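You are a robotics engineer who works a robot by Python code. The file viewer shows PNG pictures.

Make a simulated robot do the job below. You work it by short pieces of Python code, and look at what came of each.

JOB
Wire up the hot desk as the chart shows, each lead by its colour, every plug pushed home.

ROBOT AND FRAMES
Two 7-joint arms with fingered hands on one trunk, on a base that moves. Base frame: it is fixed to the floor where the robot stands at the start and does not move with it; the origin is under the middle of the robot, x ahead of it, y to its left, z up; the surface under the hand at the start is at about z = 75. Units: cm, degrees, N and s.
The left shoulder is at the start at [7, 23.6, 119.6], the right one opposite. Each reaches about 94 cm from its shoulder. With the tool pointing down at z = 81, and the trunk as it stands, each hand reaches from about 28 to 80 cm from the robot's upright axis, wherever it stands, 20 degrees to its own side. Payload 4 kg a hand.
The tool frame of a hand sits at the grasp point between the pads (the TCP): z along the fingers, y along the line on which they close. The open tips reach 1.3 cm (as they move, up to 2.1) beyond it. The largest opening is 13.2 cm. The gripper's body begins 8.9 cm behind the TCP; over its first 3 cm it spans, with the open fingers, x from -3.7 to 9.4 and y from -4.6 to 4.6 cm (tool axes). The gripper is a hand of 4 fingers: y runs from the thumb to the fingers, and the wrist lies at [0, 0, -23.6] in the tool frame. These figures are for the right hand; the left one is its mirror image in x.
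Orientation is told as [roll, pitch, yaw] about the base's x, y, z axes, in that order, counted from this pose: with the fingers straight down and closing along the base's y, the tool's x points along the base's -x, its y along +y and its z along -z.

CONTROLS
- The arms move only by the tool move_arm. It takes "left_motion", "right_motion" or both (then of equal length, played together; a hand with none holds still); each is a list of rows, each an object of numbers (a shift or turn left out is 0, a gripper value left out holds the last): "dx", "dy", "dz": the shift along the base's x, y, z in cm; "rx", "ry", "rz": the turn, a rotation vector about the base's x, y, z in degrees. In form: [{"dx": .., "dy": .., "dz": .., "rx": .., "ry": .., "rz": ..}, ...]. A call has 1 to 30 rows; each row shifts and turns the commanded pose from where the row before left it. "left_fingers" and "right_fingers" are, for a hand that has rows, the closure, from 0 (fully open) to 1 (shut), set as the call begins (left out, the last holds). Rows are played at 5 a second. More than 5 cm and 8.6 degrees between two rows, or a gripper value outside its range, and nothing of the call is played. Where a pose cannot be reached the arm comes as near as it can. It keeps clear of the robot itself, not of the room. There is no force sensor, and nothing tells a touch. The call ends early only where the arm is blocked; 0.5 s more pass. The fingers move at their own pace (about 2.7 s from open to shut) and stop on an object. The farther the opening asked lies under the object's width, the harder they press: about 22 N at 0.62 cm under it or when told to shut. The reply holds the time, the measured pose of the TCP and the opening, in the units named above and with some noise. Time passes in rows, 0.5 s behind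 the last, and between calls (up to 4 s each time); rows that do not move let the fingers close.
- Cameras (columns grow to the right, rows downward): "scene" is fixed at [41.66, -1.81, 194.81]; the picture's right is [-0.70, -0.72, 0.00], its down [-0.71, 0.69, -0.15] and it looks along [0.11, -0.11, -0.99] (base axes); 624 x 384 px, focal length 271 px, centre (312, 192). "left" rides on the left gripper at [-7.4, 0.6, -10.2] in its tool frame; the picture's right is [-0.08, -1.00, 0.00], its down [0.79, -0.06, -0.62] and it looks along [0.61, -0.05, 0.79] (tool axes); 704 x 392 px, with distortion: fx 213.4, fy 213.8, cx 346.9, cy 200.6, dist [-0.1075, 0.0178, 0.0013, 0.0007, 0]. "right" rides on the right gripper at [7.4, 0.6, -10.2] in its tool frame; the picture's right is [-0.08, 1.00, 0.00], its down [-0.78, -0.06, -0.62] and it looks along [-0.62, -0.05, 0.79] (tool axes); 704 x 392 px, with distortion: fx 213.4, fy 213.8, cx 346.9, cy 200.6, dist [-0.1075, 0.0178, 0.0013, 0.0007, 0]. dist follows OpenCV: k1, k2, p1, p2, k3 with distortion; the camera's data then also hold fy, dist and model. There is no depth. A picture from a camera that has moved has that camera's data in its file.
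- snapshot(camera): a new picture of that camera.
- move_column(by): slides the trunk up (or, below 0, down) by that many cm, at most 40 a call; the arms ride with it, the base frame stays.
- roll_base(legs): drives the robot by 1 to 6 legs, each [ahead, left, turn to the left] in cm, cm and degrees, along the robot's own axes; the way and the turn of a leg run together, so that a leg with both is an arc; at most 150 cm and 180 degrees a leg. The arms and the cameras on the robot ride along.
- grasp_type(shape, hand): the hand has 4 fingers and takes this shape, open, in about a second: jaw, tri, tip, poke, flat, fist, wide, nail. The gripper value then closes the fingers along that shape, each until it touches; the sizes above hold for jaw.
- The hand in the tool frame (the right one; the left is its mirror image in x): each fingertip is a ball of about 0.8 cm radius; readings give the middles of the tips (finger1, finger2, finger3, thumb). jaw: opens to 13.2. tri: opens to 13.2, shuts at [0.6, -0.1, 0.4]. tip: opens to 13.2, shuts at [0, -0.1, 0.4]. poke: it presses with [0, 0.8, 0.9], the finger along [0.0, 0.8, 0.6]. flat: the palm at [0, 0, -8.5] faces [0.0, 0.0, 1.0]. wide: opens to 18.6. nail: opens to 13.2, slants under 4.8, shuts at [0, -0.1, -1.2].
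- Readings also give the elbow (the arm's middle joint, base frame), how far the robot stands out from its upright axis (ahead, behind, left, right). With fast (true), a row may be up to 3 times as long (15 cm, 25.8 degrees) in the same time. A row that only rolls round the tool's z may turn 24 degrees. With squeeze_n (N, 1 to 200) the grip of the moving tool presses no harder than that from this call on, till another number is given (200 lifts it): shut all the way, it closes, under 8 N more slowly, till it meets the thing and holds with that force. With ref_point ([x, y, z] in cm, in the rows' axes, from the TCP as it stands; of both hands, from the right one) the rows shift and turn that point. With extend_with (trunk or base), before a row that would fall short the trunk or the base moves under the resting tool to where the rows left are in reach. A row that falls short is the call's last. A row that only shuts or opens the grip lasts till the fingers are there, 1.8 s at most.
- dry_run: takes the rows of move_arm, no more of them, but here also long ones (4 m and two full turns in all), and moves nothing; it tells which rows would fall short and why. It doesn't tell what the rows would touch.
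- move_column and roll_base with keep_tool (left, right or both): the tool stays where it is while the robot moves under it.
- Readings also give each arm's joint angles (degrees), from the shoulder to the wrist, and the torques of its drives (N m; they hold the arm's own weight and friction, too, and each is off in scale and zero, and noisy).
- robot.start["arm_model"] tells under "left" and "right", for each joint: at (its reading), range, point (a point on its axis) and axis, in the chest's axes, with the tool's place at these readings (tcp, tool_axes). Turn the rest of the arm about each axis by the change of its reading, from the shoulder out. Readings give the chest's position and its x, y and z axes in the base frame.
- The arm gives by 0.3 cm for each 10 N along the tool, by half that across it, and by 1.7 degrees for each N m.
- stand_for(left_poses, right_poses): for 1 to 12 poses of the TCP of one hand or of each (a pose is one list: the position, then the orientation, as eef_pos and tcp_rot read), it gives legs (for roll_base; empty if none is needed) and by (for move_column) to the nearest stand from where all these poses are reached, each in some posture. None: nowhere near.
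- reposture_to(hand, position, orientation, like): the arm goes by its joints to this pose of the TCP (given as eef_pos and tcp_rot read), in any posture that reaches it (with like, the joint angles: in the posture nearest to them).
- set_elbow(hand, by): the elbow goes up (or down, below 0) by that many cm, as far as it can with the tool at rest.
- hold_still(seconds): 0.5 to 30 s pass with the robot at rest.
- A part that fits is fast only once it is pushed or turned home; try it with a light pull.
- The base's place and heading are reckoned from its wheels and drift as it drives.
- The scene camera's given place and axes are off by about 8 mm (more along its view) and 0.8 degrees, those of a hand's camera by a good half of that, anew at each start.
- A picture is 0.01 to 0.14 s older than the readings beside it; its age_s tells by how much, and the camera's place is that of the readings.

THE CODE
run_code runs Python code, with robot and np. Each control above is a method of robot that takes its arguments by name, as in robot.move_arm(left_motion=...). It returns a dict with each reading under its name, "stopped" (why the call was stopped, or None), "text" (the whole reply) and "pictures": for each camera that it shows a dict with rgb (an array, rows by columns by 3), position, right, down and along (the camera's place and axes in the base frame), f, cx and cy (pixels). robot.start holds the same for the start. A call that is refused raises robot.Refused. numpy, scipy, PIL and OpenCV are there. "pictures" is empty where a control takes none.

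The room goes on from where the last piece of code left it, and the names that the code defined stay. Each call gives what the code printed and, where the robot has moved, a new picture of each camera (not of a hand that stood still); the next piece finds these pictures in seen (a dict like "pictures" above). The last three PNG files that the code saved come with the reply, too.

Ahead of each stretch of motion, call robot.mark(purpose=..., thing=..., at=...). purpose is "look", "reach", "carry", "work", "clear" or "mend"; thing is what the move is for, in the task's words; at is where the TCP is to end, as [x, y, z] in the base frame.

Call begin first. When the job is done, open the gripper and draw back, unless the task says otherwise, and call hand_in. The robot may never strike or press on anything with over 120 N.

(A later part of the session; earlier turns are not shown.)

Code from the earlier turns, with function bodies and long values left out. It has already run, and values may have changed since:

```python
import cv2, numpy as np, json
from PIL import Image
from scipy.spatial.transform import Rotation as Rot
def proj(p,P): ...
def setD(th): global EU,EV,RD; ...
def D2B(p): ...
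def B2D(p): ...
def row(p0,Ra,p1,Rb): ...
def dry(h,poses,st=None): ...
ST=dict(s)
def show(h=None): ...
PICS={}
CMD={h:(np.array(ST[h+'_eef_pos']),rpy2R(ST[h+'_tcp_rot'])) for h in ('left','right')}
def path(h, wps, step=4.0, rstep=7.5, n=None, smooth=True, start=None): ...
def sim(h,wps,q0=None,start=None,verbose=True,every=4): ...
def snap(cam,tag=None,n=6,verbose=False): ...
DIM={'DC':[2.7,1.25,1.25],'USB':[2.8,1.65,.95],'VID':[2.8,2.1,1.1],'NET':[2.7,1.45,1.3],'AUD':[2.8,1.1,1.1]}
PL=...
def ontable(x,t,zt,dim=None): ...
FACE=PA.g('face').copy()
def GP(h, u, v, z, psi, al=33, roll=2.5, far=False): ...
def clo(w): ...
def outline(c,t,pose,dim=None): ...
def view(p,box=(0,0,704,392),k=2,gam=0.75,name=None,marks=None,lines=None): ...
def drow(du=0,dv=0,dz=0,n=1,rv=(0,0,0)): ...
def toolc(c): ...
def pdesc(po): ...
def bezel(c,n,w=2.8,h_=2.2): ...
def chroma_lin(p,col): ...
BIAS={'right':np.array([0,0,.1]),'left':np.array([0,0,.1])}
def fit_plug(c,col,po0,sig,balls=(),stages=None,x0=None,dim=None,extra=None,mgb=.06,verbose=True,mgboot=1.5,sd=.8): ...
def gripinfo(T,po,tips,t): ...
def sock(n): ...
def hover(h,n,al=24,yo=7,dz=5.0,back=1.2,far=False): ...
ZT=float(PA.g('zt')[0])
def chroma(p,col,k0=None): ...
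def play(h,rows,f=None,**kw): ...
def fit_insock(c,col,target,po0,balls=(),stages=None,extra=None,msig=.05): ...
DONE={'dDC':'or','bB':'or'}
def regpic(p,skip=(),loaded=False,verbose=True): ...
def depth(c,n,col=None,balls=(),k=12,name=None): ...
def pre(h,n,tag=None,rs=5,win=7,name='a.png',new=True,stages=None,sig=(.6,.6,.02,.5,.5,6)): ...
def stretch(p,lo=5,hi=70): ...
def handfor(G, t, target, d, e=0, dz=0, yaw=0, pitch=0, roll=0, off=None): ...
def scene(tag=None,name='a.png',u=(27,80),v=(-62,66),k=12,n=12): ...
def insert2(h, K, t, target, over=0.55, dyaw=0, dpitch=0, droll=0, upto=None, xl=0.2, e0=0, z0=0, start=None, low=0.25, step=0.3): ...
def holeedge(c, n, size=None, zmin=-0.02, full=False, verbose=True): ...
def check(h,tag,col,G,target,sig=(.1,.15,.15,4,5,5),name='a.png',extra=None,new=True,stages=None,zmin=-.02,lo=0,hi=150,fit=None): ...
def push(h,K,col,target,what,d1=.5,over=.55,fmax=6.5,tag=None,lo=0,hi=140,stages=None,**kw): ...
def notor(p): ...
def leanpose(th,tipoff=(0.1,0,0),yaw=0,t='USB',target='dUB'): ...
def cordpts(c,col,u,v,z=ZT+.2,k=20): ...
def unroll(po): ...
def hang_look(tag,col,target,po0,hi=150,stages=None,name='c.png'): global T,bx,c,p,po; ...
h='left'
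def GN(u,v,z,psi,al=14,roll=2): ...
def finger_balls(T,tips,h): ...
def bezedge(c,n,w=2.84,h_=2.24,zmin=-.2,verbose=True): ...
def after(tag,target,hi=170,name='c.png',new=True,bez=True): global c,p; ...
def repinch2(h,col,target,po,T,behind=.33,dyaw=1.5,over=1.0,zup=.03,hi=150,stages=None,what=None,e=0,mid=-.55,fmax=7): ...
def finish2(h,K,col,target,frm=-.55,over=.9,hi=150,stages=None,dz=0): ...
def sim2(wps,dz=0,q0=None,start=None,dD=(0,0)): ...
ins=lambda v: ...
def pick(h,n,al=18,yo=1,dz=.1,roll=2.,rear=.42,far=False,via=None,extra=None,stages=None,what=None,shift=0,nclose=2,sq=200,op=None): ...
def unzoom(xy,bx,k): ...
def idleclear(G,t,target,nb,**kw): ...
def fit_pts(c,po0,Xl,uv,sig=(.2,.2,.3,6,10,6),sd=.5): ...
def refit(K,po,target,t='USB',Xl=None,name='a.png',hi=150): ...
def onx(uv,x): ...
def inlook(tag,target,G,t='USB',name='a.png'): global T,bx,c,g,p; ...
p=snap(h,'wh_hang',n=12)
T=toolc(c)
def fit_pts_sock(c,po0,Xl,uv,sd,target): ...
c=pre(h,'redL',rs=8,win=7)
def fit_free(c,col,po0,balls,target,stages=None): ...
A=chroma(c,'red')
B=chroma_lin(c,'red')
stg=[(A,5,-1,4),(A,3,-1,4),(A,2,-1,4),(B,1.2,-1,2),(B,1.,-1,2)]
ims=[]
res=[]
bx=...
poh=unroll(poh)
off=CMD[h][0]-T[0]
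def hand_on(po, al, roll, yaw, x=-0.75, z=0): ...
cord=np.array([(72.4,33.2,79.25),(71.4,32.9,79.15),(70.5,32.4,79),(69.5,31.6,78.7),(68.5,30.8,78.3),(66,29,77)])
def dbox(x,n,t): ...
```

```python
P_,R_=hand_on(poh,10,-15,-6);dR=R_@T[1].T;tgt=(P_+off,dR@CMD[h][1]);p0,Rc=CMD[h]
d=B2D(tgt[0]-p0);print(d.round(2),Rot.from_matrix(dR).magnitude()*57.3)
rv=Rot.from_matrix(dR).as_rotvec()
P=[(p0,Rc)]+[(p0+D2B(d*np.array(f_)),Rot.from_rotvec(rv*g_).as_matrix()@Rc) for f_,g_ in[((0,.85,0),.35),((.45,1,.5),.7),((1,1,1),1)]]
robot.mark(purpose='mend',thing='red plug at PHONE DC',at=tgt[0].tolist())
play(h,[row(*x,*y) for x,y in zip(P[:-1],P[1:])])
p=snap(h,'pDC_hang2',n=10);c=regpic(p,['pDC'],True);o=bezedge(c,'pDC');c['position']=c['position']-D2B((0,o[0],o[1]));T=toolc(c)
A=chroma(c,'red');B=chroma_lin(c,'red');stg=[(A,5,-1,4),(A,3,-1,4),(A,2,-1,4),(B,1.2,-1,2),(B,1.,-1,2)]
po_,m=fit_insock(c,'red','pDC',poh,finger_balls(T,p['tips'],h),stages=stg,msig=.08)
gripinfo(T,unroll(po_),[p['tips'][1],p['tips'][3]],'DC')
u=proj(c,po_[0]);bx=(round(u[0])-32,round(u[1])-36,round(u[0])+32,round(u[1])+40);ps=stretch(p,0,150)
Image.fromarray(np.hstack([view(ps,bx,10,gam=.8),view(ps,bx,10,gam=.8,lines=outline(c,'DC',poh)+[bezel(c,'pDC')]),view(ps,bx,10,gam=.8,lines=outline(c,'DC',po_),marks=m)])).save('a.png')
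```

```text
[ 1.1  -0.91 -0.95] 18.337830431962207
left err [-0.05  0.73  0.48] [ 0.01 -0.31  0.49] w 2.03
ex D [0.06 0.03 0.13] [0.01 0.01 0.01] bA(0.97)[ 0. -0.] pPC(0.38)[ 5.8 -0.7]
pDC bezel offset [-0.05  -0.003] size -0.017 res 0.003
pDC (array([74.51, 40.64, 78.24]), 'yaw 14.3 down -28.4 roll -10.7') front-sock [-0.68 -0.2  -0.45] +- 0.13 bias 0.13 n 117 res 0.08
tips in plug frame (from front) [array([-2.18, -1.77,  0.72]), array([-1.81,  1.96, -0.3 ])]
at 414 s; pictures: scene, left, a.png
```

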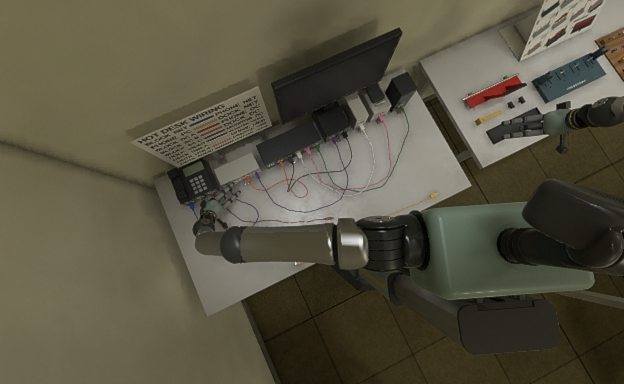

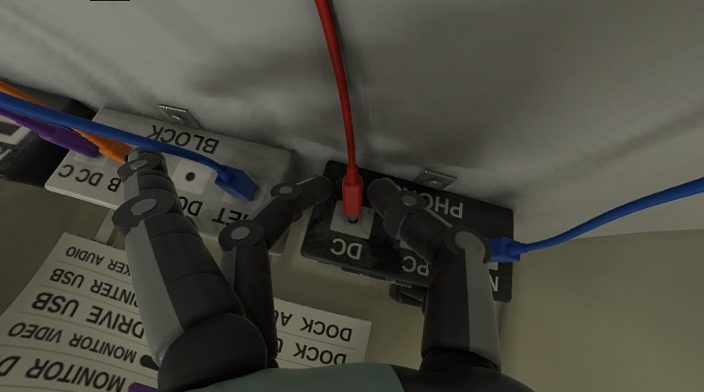

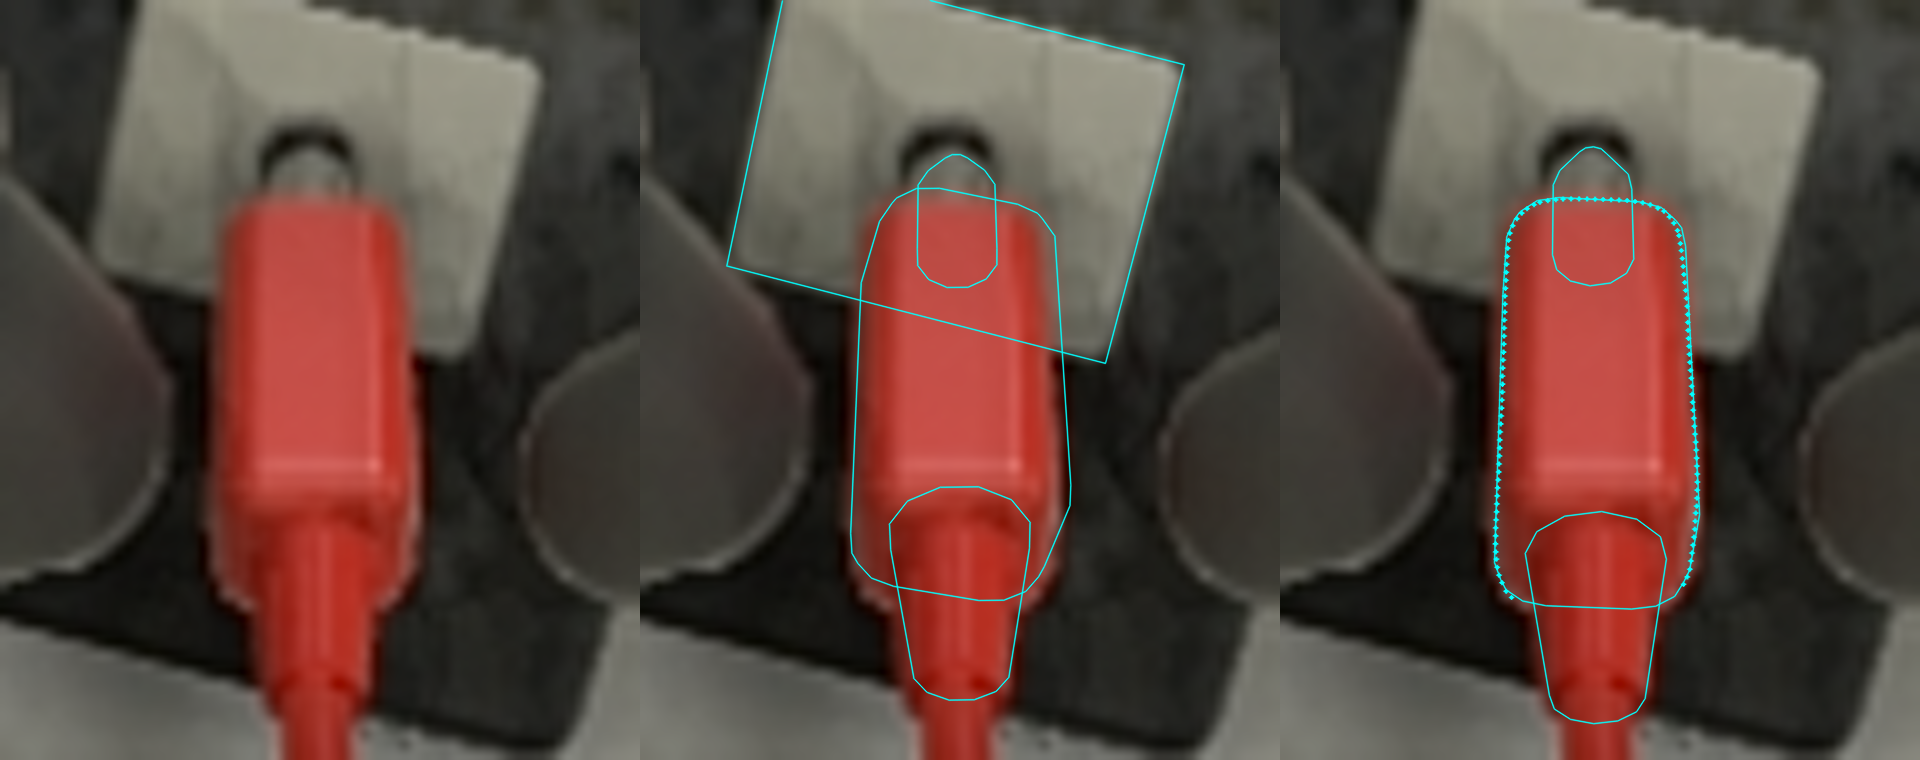

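```python
pz=unroll(po_)[1][:,2];d=B2D(-pz*.27)
play(h,drow(*d));play(h,drow(n=2),1.0,squeeze_n=7);print(ST[h+'_fingertips'])
p=snap(h,'pDC_grip',n=10);c=regpic(p,['pDC'],True);o=bezedge(c,'pDC');c['position']=c['position']-D2B((0,o[0],o[1]));T=toolc(c)
po6,m=fit_plug(c,'red',po_,(.12,.2,.12,6,4,5),finger_balls(T,p['tips'],h));print(pdesc(po6),'tip',(B2D(po6[0]+po6[1][:,0]*2.275)-sock('pDC')).round(2))
gripinfo(T,po6,[p['tips'][1],p['tips'][3]],'DC');print([B2D(T[0]+T[1]@p['tips'][i]).round(2) for i in range(4)])
u=proj(c,po6[0]);bx=(round(u[0])-32,round(u[1])-36,round(u[0])+32,round(u[1])+40);ps=stretch(p,0,150)
Image.fromarray(np.hstack([view(ps,bx,10,gam=.8),view(ps,bx,10,gam=.8,lines=outline(c,'DC',po6)+[bezel(c,'pDC')],marks=m)])).save('a.png')
```

```text
left err [0.01 0.6  0.23] [ 0.1  -0.3   0.45] w 2.03
left err [-0.01  0.61  0.24] [ 0.1  -0.3   0.55] w 0.82
[[-2.27, 9.57, -0.67], [-0.01, 1.07, 0.44], [2.3, 9.61, -0.79], [0.03, -1.42, 0.41]]
ex D [ 0.02 -0.07 -0.  ] [ 0. -0.  0.] bA(0.81)[-0.4  1.9] pPC(0.55)[-4.9 -6.6]
pDC bezel offset [-0.082 -0.121] size -0.016 res 0.005
plug x [-0.01 -0.08 -0.01 -3.12 -0.52  1.4   0.08] +- [0.08 0.01 0.08 2.86 2.57 0.82 0.17] n 66 res 0.1
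(array([74.51, 40.56, 78.24]), 'yaw 16.0 down -28.6 roll -14.6') tip [ 0.15 -0.01  0.03]
tips in plug frame (from front) [array([-2.17, -1.02,  0.11]), array([-1.82,  1.44,  0.04])]
[array([71.57, 30.9 , 79.37]), array([73.86, 39.37, 78.13]), array([75.19, 31.48, 82.1 ]), array([73.82, 41.82, 77.69])]
at 415 s; pictures: scene, left, a.png
```

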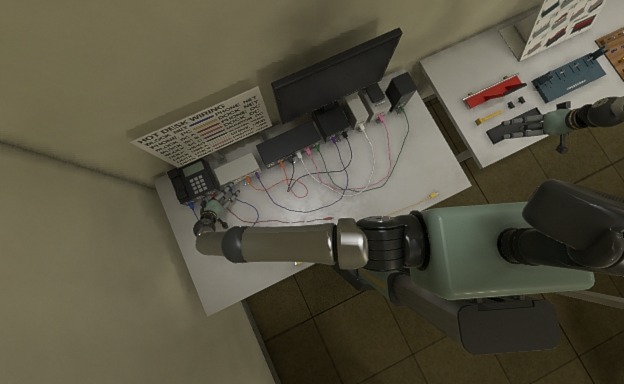

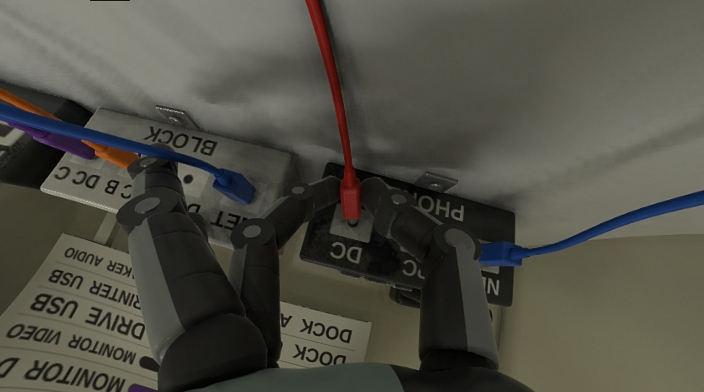

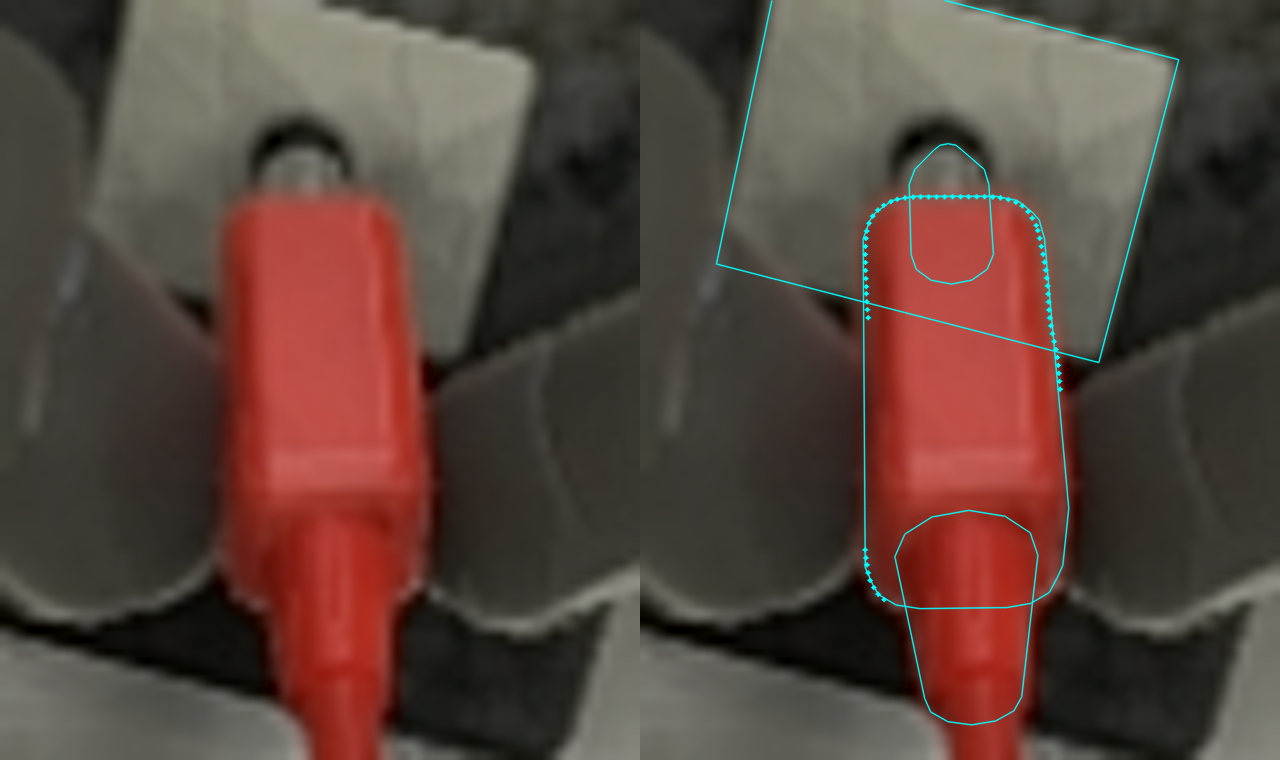

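```python
G=(T[1].T@(po6[0]-T[0]),T[1].T@po6[1]);off=CMD[h][0]-T[0];p0,Rc=CMD[h];Rfix=T[1].T@Rc
def hf(d,yaw,pitch,roll,dz=0):
    P_,R_=handfor(G,'DC','pDC',d,dz=dz,yaw=yaw-FACE[1],pitch=pitch,roll=roll,off=off);return P_,R_@Rfix
print(B2D(hf(.15,16,-28.6,-14.6,.03)[0]-p0).round(2))
P=[(p0,Rc)]+[hf(.15-.4*min(1,f_*1.6),16-14.5*f_,-28.6*(1-f_),-14.6+3.6*f_) for f_ in(.2,.4,.6,.8,1)]
print(dry(h,P[1:],ST)['text'][:30])
robot.mark(purpose='work',thing='red plug into PHONE DC',at=P[-1][0].tolist())
rows=[row(*x,*y) for x,y in zip(P[:-1],P[1:])]
play(h,rows[:4]);play(h,rows[4:]+drow(n=2),1.0,squeeze_n=200);print(ST[h+'_fingertips']);show(h)
K=check(h,'pDC_3','red',G,'pDC',sig=(.1,.15,.12,4,6,6),zmin=.1)
```

```text
[-0.    0.01 -0.01]
every row is in reach
left fin
left err [-0.02  0.67  0.28] [-0.01 -0.32  0.15] w 0.81
left err [-0.15  0.6   0.34] [ 0.   -0.19  0.03] w 0.8
[[-2.28, 7.75, 0.25], [-0.01, 1.07, 0.44], [2.33, 7.97, 0.36], [0.04, -1.17, 0.34]]
left D [72.85 41.23 79.74] rpy [13.7, 6.2, 157.0] w 0.8 q [35.9, 68.5, -119.6, 20.0, 8.5, 61.5, 34.7] el [ 51.  23. 121.]
ex D [ 0.02 -0.02  0.08] [-0.03 -0.01  0.  ] dNET(0.98)[-0.  0.] bA(0.35)[ 1.3 -0.6] pDC(0.79)[-0.1 -0.5] pPC(0.07)[-6.3  3.6]
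pDC hole offset [-0.037  0.006] res 0.005 
lag [0.02 0.02 0.07]
plug x [ 0.01 -0.09  0.04  0.08 -2.14 -2.68  0.01] +- [0.07 0.02 0.08 2.3  3.43 1.11 0.17] n 66 res 0.05
(array([73.77, 40.97, 79.3 ]), 'yaw -1.2 down -2.5 roll -11.1') front-sock [-1.23 -0.18  0.06] tip-sock [-0.23 -0.2   0.11]
idle tip [74.46 33.22 81.51] clear when home -0.16
tips in plug frame (from front) [array([-2.13, -0.97,  0.11]), array([-1.92,  1.26,  0.1 ])]
at 418 s; pictures: scene, left, a.png
```

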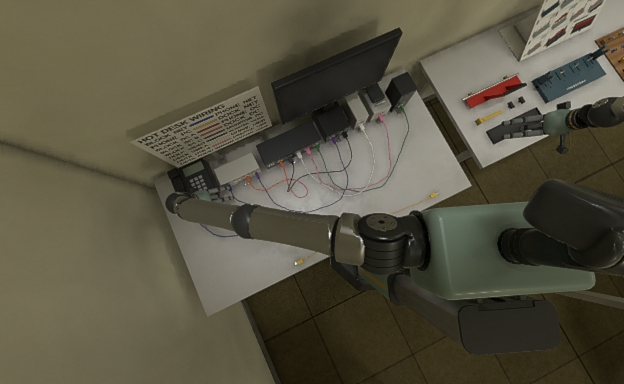

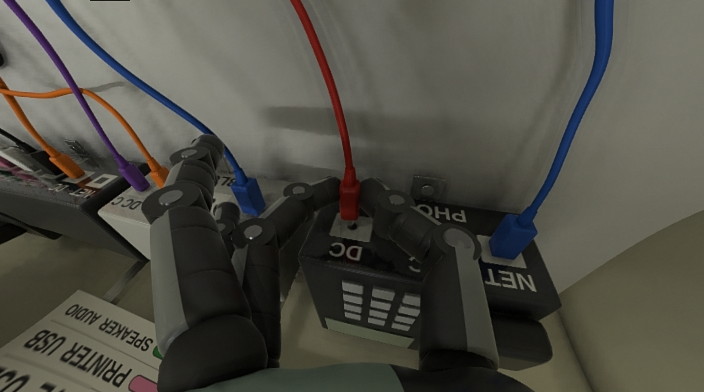

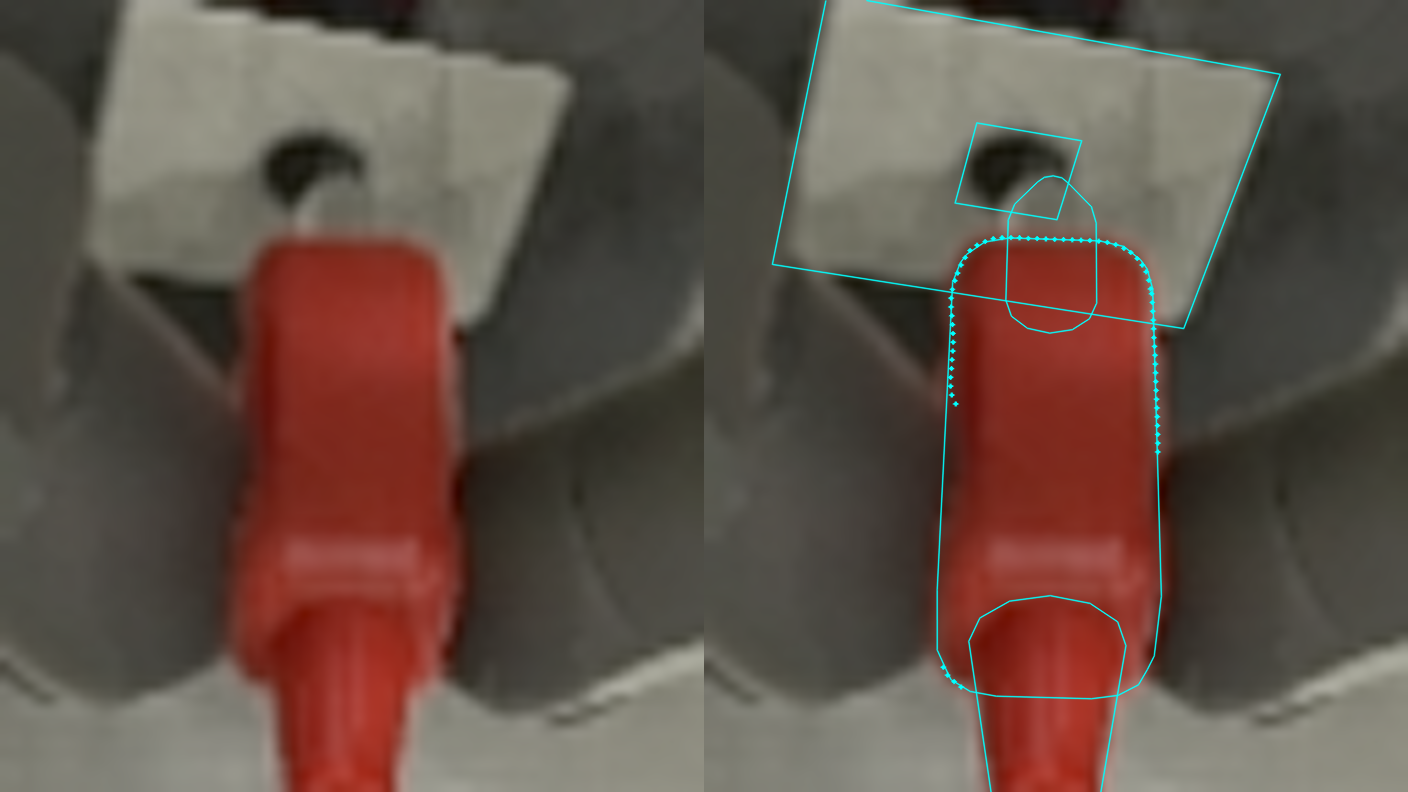

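```python
for dr in(0,3.5,4.5):
    rows,e=insert2(h,K,'DC','pDC',over=1.05,droll=dr,low=0,xl=0,dyaw=-.5)
    r_=robot.dry_run(**{h+'_motion':rows});print(dr,r_['text'][:200]);print(sim(h,[e],verbose=False).round(0))
```

```text
0 left hand would fall short: row 4, 6, 8 (row 4: the arm is stretched; short by 0.4 cm and 0.0 degrees; the last pose is in reach with the trunk moved by -5.0 cm; with extend_with the robot looks for a
[  40.   68. -120.   22.   -1.   60.   28.]
3.5 every row is in reach
left fingertips at the last pose, as now bent (base frame): [[79.1, 9.6, 80.5], [83.9, 14.6, 79.4], [83.2, 7.7, 80.9], [84.9, 16.7, 79.2]]
[  41.   65. -127.   18.    7.   59.   36.]
4.5 every row is in reach
left fingertips at the last pose, as now bent (base frame): [[79.1, 9.6, 80.4], [83.9, 14.6, 79.4], [83.2, 7.6, 80.8], [84.9, 16.7, 79.2]]
[  46.   67. -133.   23.    8.   56.   37.]
at 418 s; pictures: scene
```

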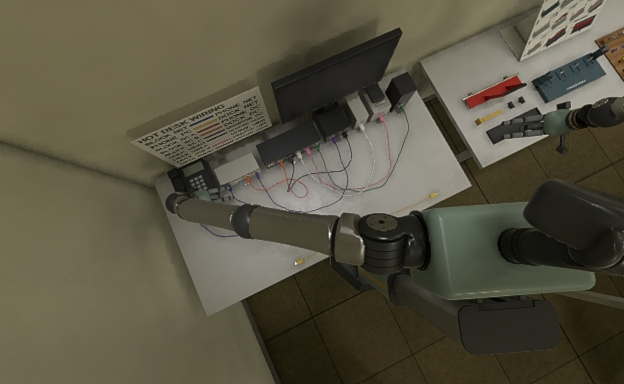

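```python
rows,e=insert2(h,K,'DC','pDC',upto=-.17,droll=4.2,dyaw=-.6,z0=-.01)
play(h,rows)
K=check(h,'pDC_4','red',K['G'],'pDC',sig=(.06,.08,.08,2,3,3),zmin=.12)
```

```text
left err [-0.11  0.63  0.37] [-0.   -0.18  0.36] w 0.8
ex D [-0.08  0.01  0.09] [-0.01  0.01 -0.03] dNET(0.98)[-0. -0.] bA(0.35)[-4.9  3.2] pDC(0.66)[-2.3  0.5] pPC(-0.05)[-5.8  3.9]
pDC hole offset [ 0.083 -0.176] res 0.003 
lag [-0.09 -0.08  0.26]
plug x [ 0.01 -0.01  0.01  0.65 -0.28  0.01  0.09] +- [0.05 0.01 0.05 1.78 2.39 1.06 0.13] n 64 res 0.06
(array([73.73, 41.1 , 79.38]), 'yaw -1.6 down -2.6 roll -6.1') front-sock [-1.27 -0.05  0.15] tip-sock [-0.28 -0.08  0.2 ]
idle tip [74.37 33.21 80.99] clear when home -0.12
tips in plug frame (from front) [array([-2.14, -0.95,  0.12]), array([-1.92,  1.28,  0.09])]
at 418 s; pictures: scene, left, a.png
```

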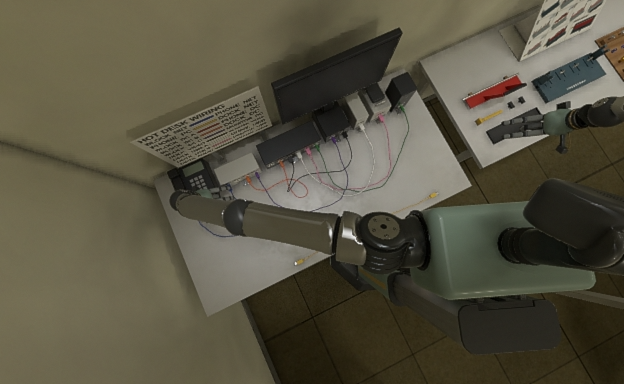

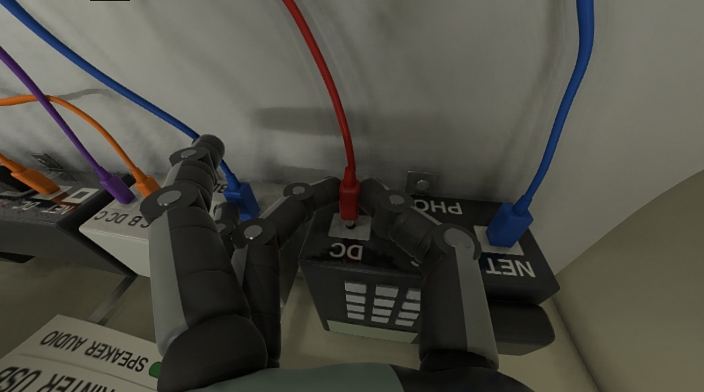

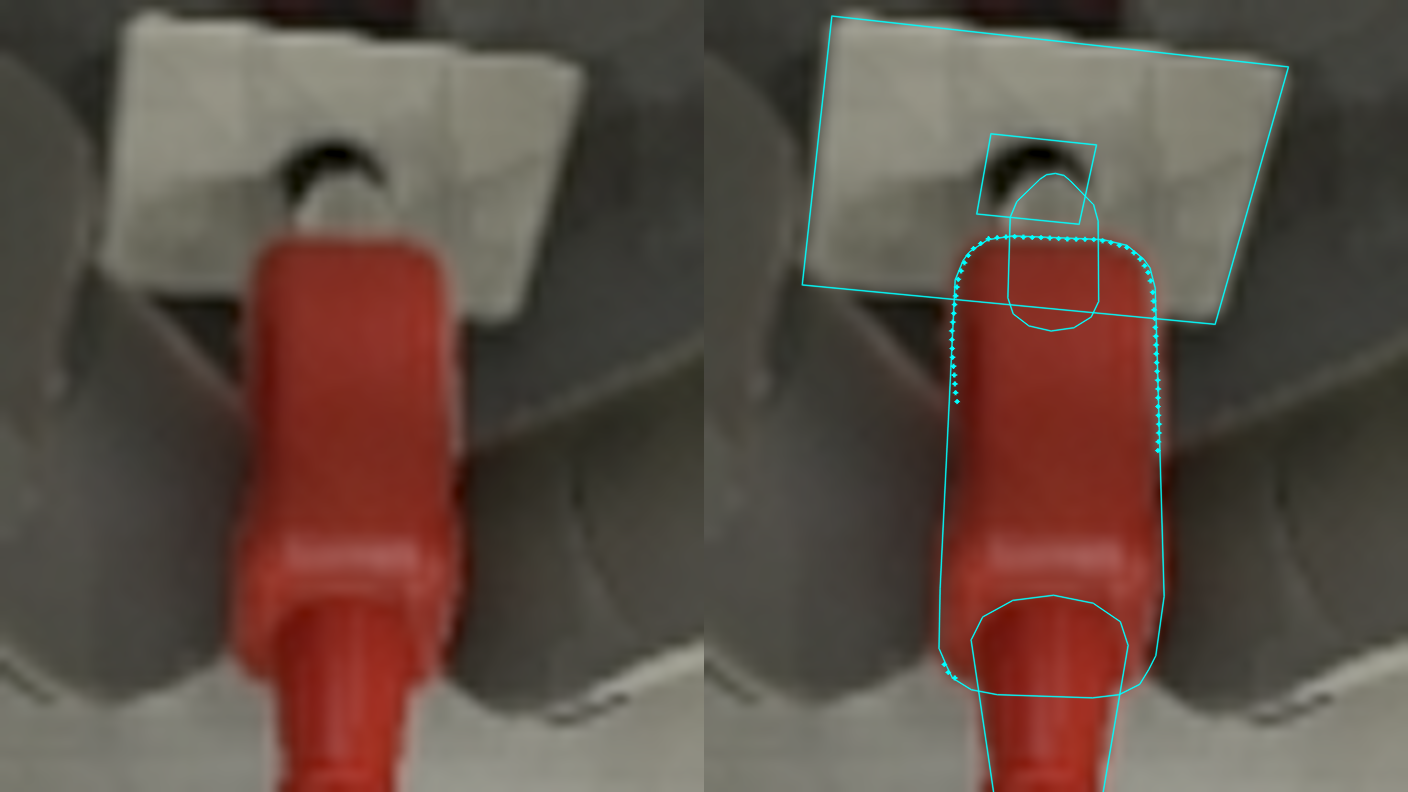

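```python
push(h,K,'red','pDC','red plug into PHONE DC',d1=.4,over=.95,fmax=9,low=.08,xl=0,z0=.07,hi=150)
```

```text
left err [-0.2   0.6   0.33] [ 0.01 -0.08  0.36] w 0.8
entry force [2.8 3.  2.1] lag [-0.1  -0.03 -0.05]
left err [-1.01  0.67  0.28] [-0.05  0.33 -0.45] w 0.81
home force [19.4  8.6  1.7] [[-2.28, 7.75, 0.25], [-0.01, 1.07, 0.44], [2.25, 7.92, 0.27], [0.04, -1.17, 0.34]]
ex D [-0.86 -0.03 -0.05] [0.01 0.   0.01] dNET(0.98)[ 0. -0.] bA(0.68)[-0.5 -3.5] pPC(0.34)[-5.6 -5.3]
lag [-0.77  0.05 -0.31]
if no slip: front [ 0.17 -0.03 -0.25]
pDC (array([74.95, 41.14, 79.19]), 'yaw -3.4 down -3.9 roll -2.3') front-sock [-0.06 -0.05 -0.02] +- 0.08 bias 0.4 n 79 res 0.08
tips in plug frame (from front) [array([-1.9 , -0.94, -0.  ]), array([-1.74,  1.29, -0.19]), array([-0.01, -7.81,  1.11]), array([-4.53, -7.41,  1.01])]
at 421 s; pictures: scene, left, a.png
```

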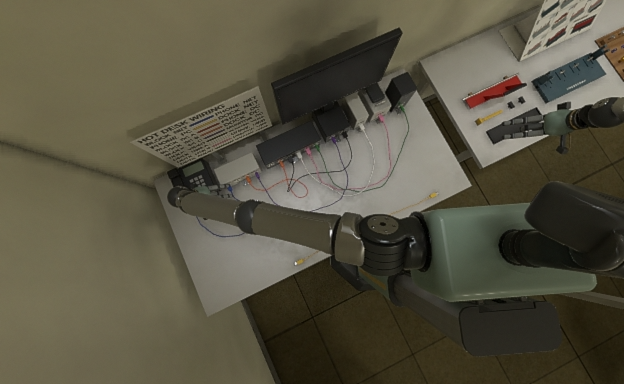

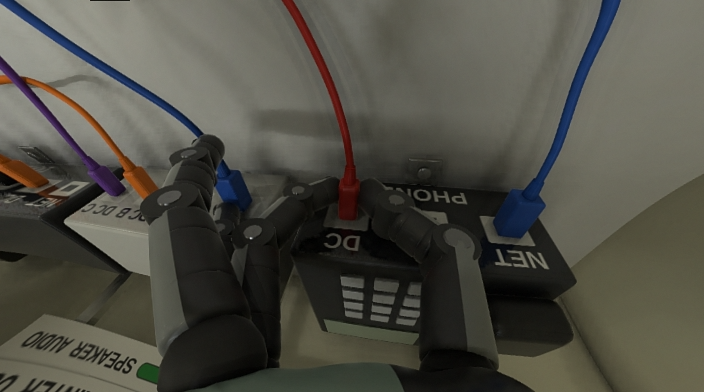

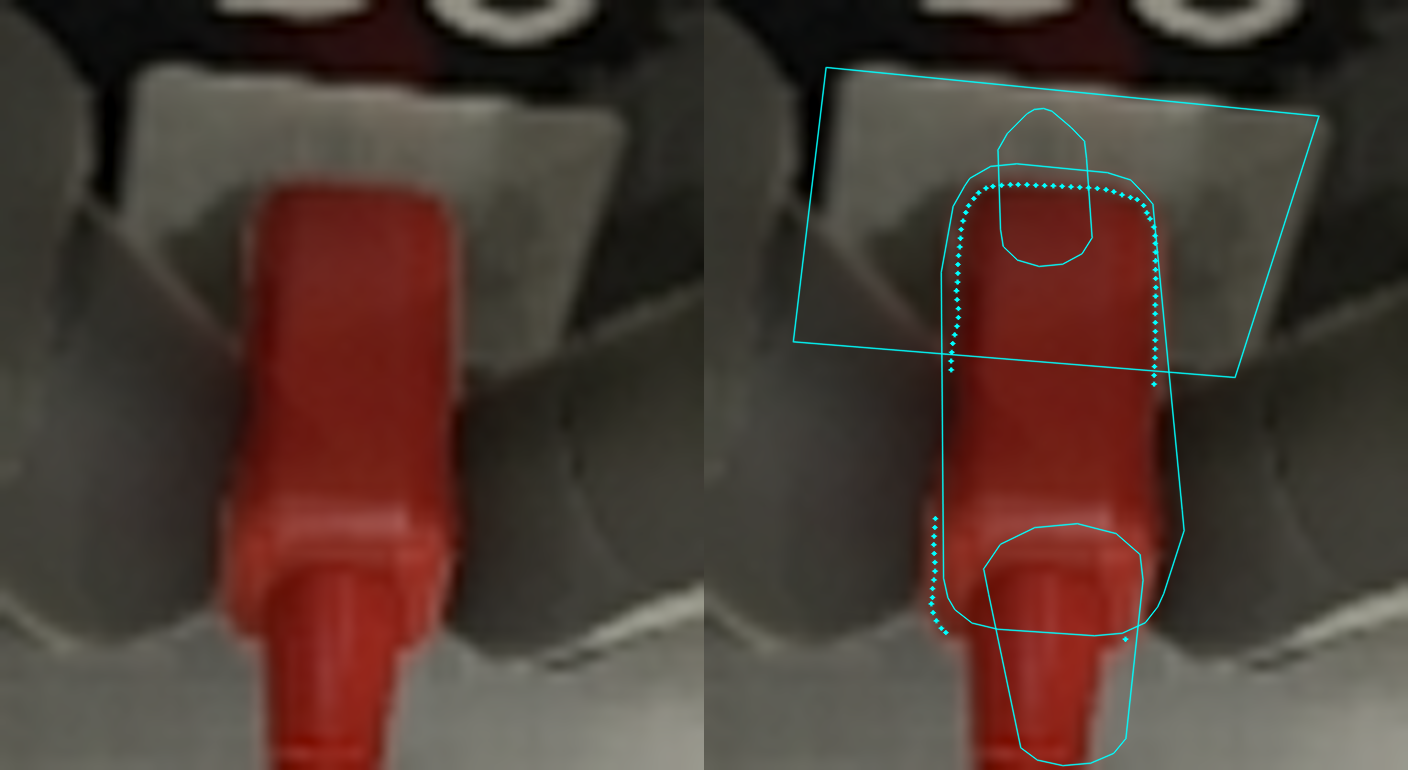

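```python
DONE['pDC']='red'
p0,R_=CMD[h];a=(p0+D2B((-.8,0,0)),R_);a2=(a[0]+D2B((-.5,0,.8)),R_);b=(a[0]+D2B((-2.0,0,2.4)),Rot.from_rotvec(D2B((1,-5,0)),degrees=True).as_matrix()@R_)
play(h,[row(p0,R_,*a)])
robot.mark(purpose='clear',thing='red plug in PHONE DC',at=b[0].tolist())
play(h,drow(n=1)+[row(*a,*a2),row(*a2,*b)],clo(2.05))
after('pDC_after','pDC',hi=150);depth(c,'pDC');depth(c,'bNET');depth(c,'pNET')
q=scene('s_pdc','a.png',u=(27,80),v=(-62,55),k=14)
```

```text
left err [-0.32  0.74  0.2 ] [ 0.12  0.01 -0.23] w 0.81
left err [-0.01  0.58  0.09] [ 0.26 -0.24  0.22] w 2.13
ex D [0.02 0.   0.03] [-0.04 -0.01  0.01] dNET(0.98)[-0.  0.] bA(0.98)[ 0. -0.] pPC(0.34)[-1.6  2.1]
pDC bezel offset [-0.007  0.023] size -0.015 res 0.006
pDC (array([74.92, 41.17, 79.19]), 'yaw -1.0 down -3.3 roll -3.3') front-sock [-0.09  0.03 -0.02] +- 0.1 bias 0.41 n 99 res 0.18
pDC (array([74.87, 41.18, 79.23]), 'yaw -2.3 down -1.9 roll -2.4') front-sock [-0.14  0.02 -0.01] +- 0.09 bias 0.12 n 99 res 0.1
bNET (array([74.87, 33.2 , 79.25]), 'yaw 0.6 down -1.3 roll 0.9') front-sock [-0.06  0.01 -0.01] +- 0.06 bias 0.02 n 91 res 0.05
pNET (array([74.95, 51.12, 79.27]), 'yaw -0.6 down -0.8 roll 1.1') front-sock [-0.08  0.01  0.  ] +- 0.05 bias -0.08 n 131 res 0.09
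at 423 s; pictures: scene, left, c.png, a.png
```

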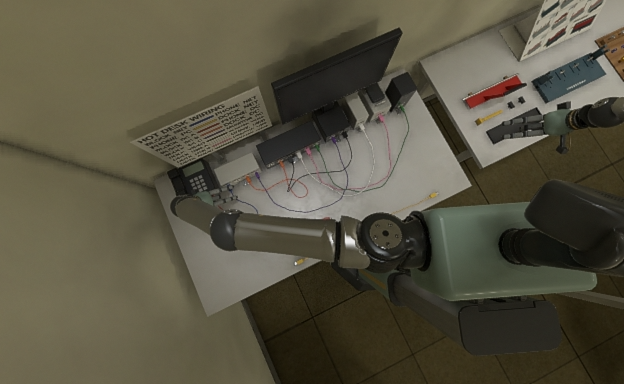

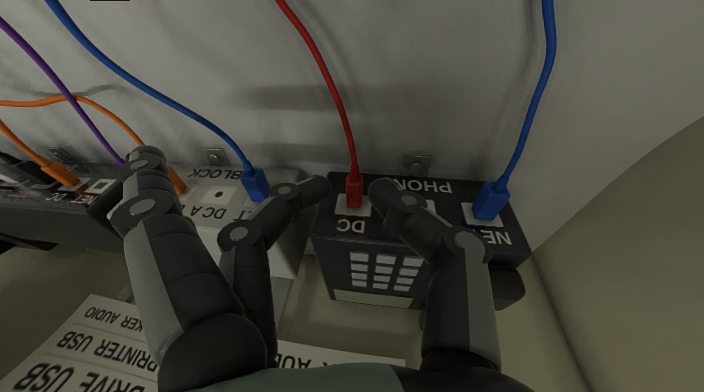

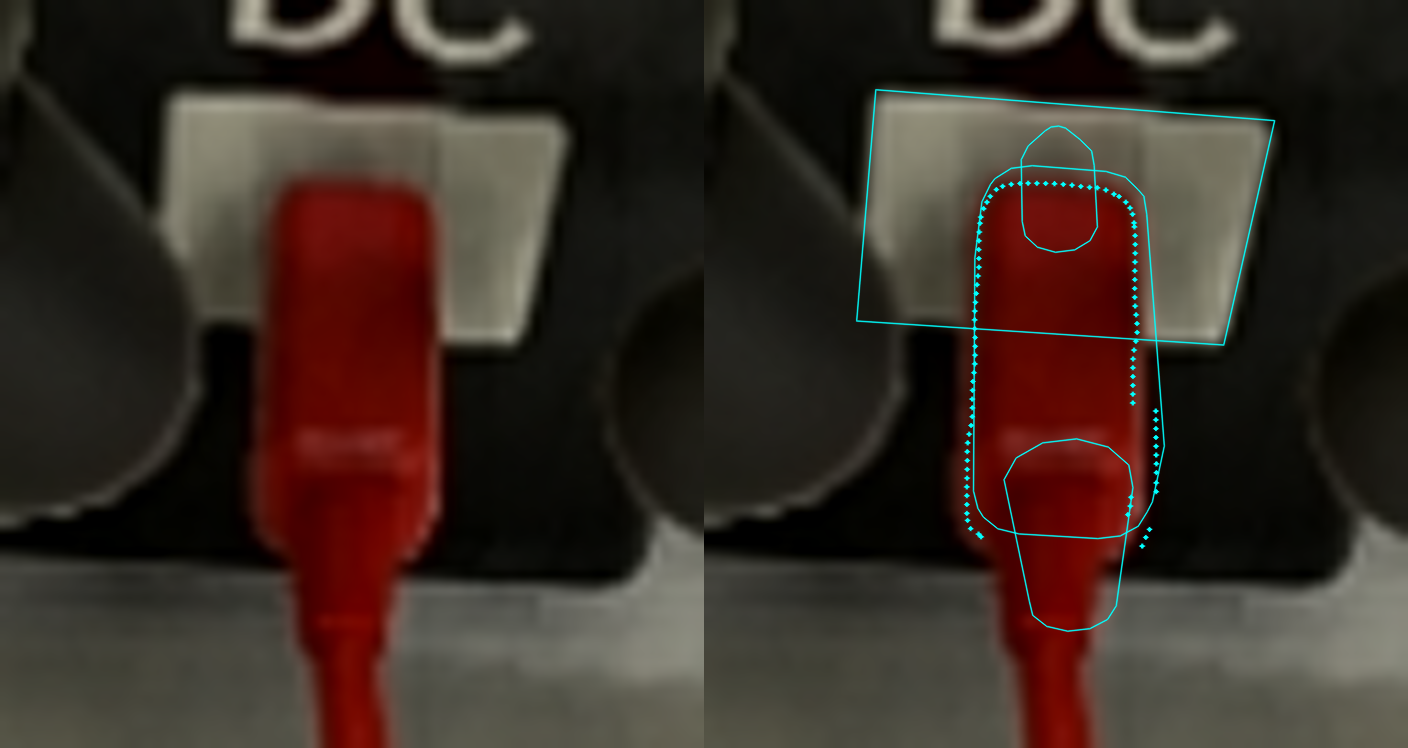

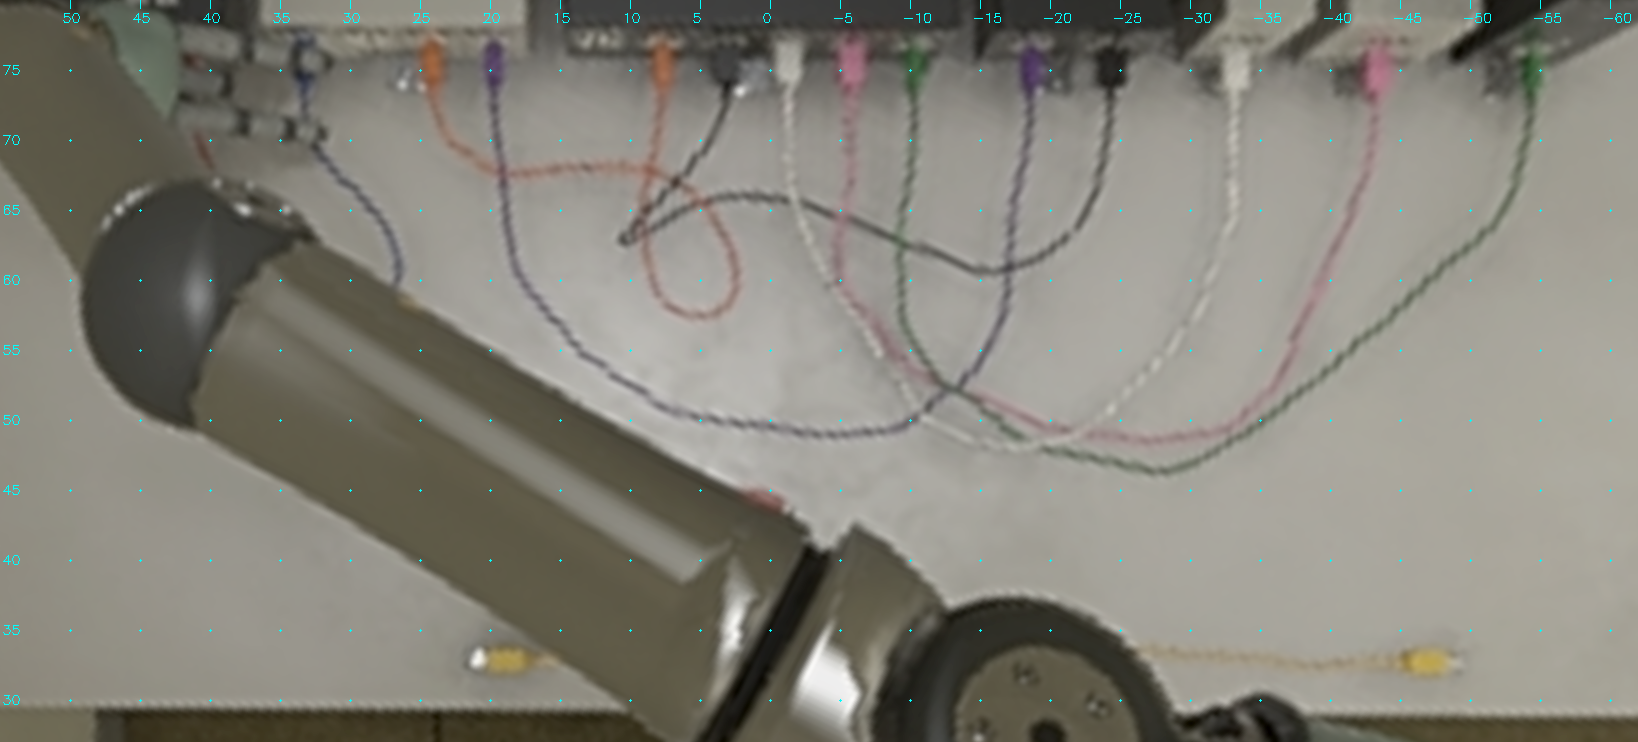

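```python
n='redR';PL[n]=[44.4,1.1,-95.];hv=hover(h,n,al=18,yo=0,dz=4.2);hv=(hv[0]-BIAS[h],hv[1])
wps=[GP(h,65,36,85.5,-14,15),GP(h,56,22,85.5,-45,18),GP(h,48,9,83,-80,18),hv]
print(dry(h,wps,ST)['text'][:30]);sim(h,wps,every=4)
rows=path(h,wps,step=4.2,rstep=7.8);print(len(rows))
robot.mark(purpose='reach',thing='other red plug',at=hv[0].tolist())
play(h,rows);show(h)
c=pre(h,'redR',rs=10,win=8,sig=(.6,.6,.02,.5,.5,12))
```

```text
every row is in reach
left fin
0 [  91.   94. -143.   65.  -28.   27.   -3.] 0.0 [ 45.  30. 132.]
4 [  89.  119. -127.  100.  -40.    5.  -30.] 0.0 [ 31.  32. 133.]
8 [  84.  120. -132.  117.  -35.   -1.  -50.] 0.0 [ 30.  32. 135.]
12 [  79.  102. -144.  126.  -23.  -13.  -63.] 0.0 [ 40.  32. 134.]
13 [  72.   91. -143.  127.  -16.  -17.  -64.] 0.0 [ 46.  30. 132.]
13
left err [-0.13  0.41  0.53] [-0.33 -0.1   0.43] w 2.13
left D [44.52  2.95 80.74] rpy [2.5, 18.3, 68.0] w 2.13 q [54.9, 93.1, -127.1, 127.0, -14.9, -15.7, -65.0] el [ 45.  30. 133.]
ex D [-0.08 -0.07  0.09] [0. 0. 0.] 
bias [-0.13  0.48  0.34]
plug x [-0.25 -0.06  0.    0.1  -0.04 -2.56  0.01] +- [0.08 0.01 0.02 0.5  0.5  0.9  0.17] n 56 res 0.4
redR [ 44.43   2.42 -97.56]
at 427 s; pictures: scene, left, a.png
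```

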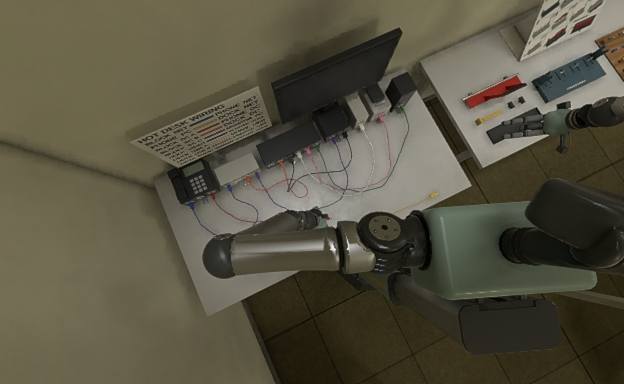

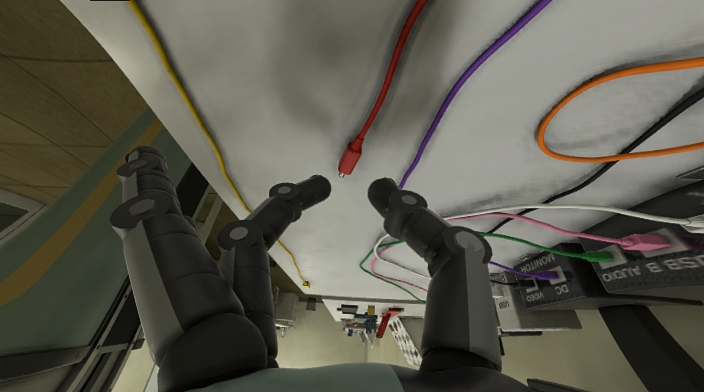

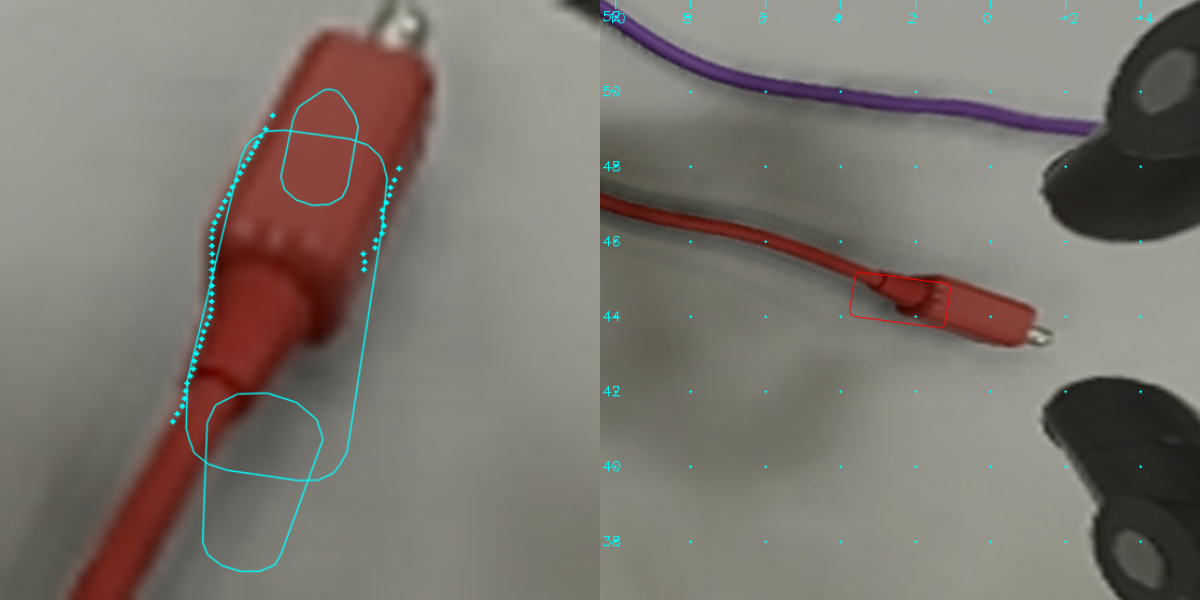

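```python
PL['redR']=[44.2,1.0,-108.]
c=pre(h,'redR',rs=3,win=8,new=False,sig=(.4,.4,.02,.5,.5,6))
po_,m=fit_plug(c,'red',ontable(PL['redR'],'DC',ZT),(.2,.2,.1,20,8,4));print(pdesc(po_))
u=proj(c,po_[0]);bx=(round(u[0])-24,round(u[1])-30,round(u[0])+24,round(u[1])+26);ps=stretch(PICS['redR_pre'],0,170)
Image.fromarray(np.hstack([view(ps,bx,14,gam=.8),view(ps,bx,14,gam=.8,lines=outline(c,'DC',po_),marks=m)])).save('b.png')
print(cordpts(c,'pur',(47,54),[7,6,5,4,3,2,1,0,-1,-2]))
```

```text
ex D [-0.05 -0.04  0.06] [0. 0. 0.] 
bias [-0.15  0.46  0.37]
plug x [ 0.06  0.02 -0.    0.09  0.04 -0.51  0.6 ] +- [0.03 0.01 0.02 0.5  0.49 0.64 0.09] n 92 res 0.14
redR [  44.16    1.05 -108.51]
plug x [ 0.01  0.01 -0.01  7.46  2.54  1.16  0.23] +- [0.09 0.03 0.09 3.86 2.96 0.86 0.16] n 89 res 0.17
(array([44.16,  1.03, 75.7 ]), 'yaw -107.2 down 2.5 roll 7.5')
[[50.4   7.    0.45 37.53]
 [50.16  6.    0.4  37.02]
 [50.01  5.    0.4  35.68]
 [49.87  4.    0.4  34.55]
 [49.72  3.    0.4  35.02]
 [49.61  2.    0.35 35.85]
 [49.55  1.    0.35 36.32]
 [49.4   0.    0.45 36.53]
 [49.16 -1.    0.4  34.92]
 [49.03 -2.    0.4  35.98]]
at 427 s; pictures: a.png, b.png
```

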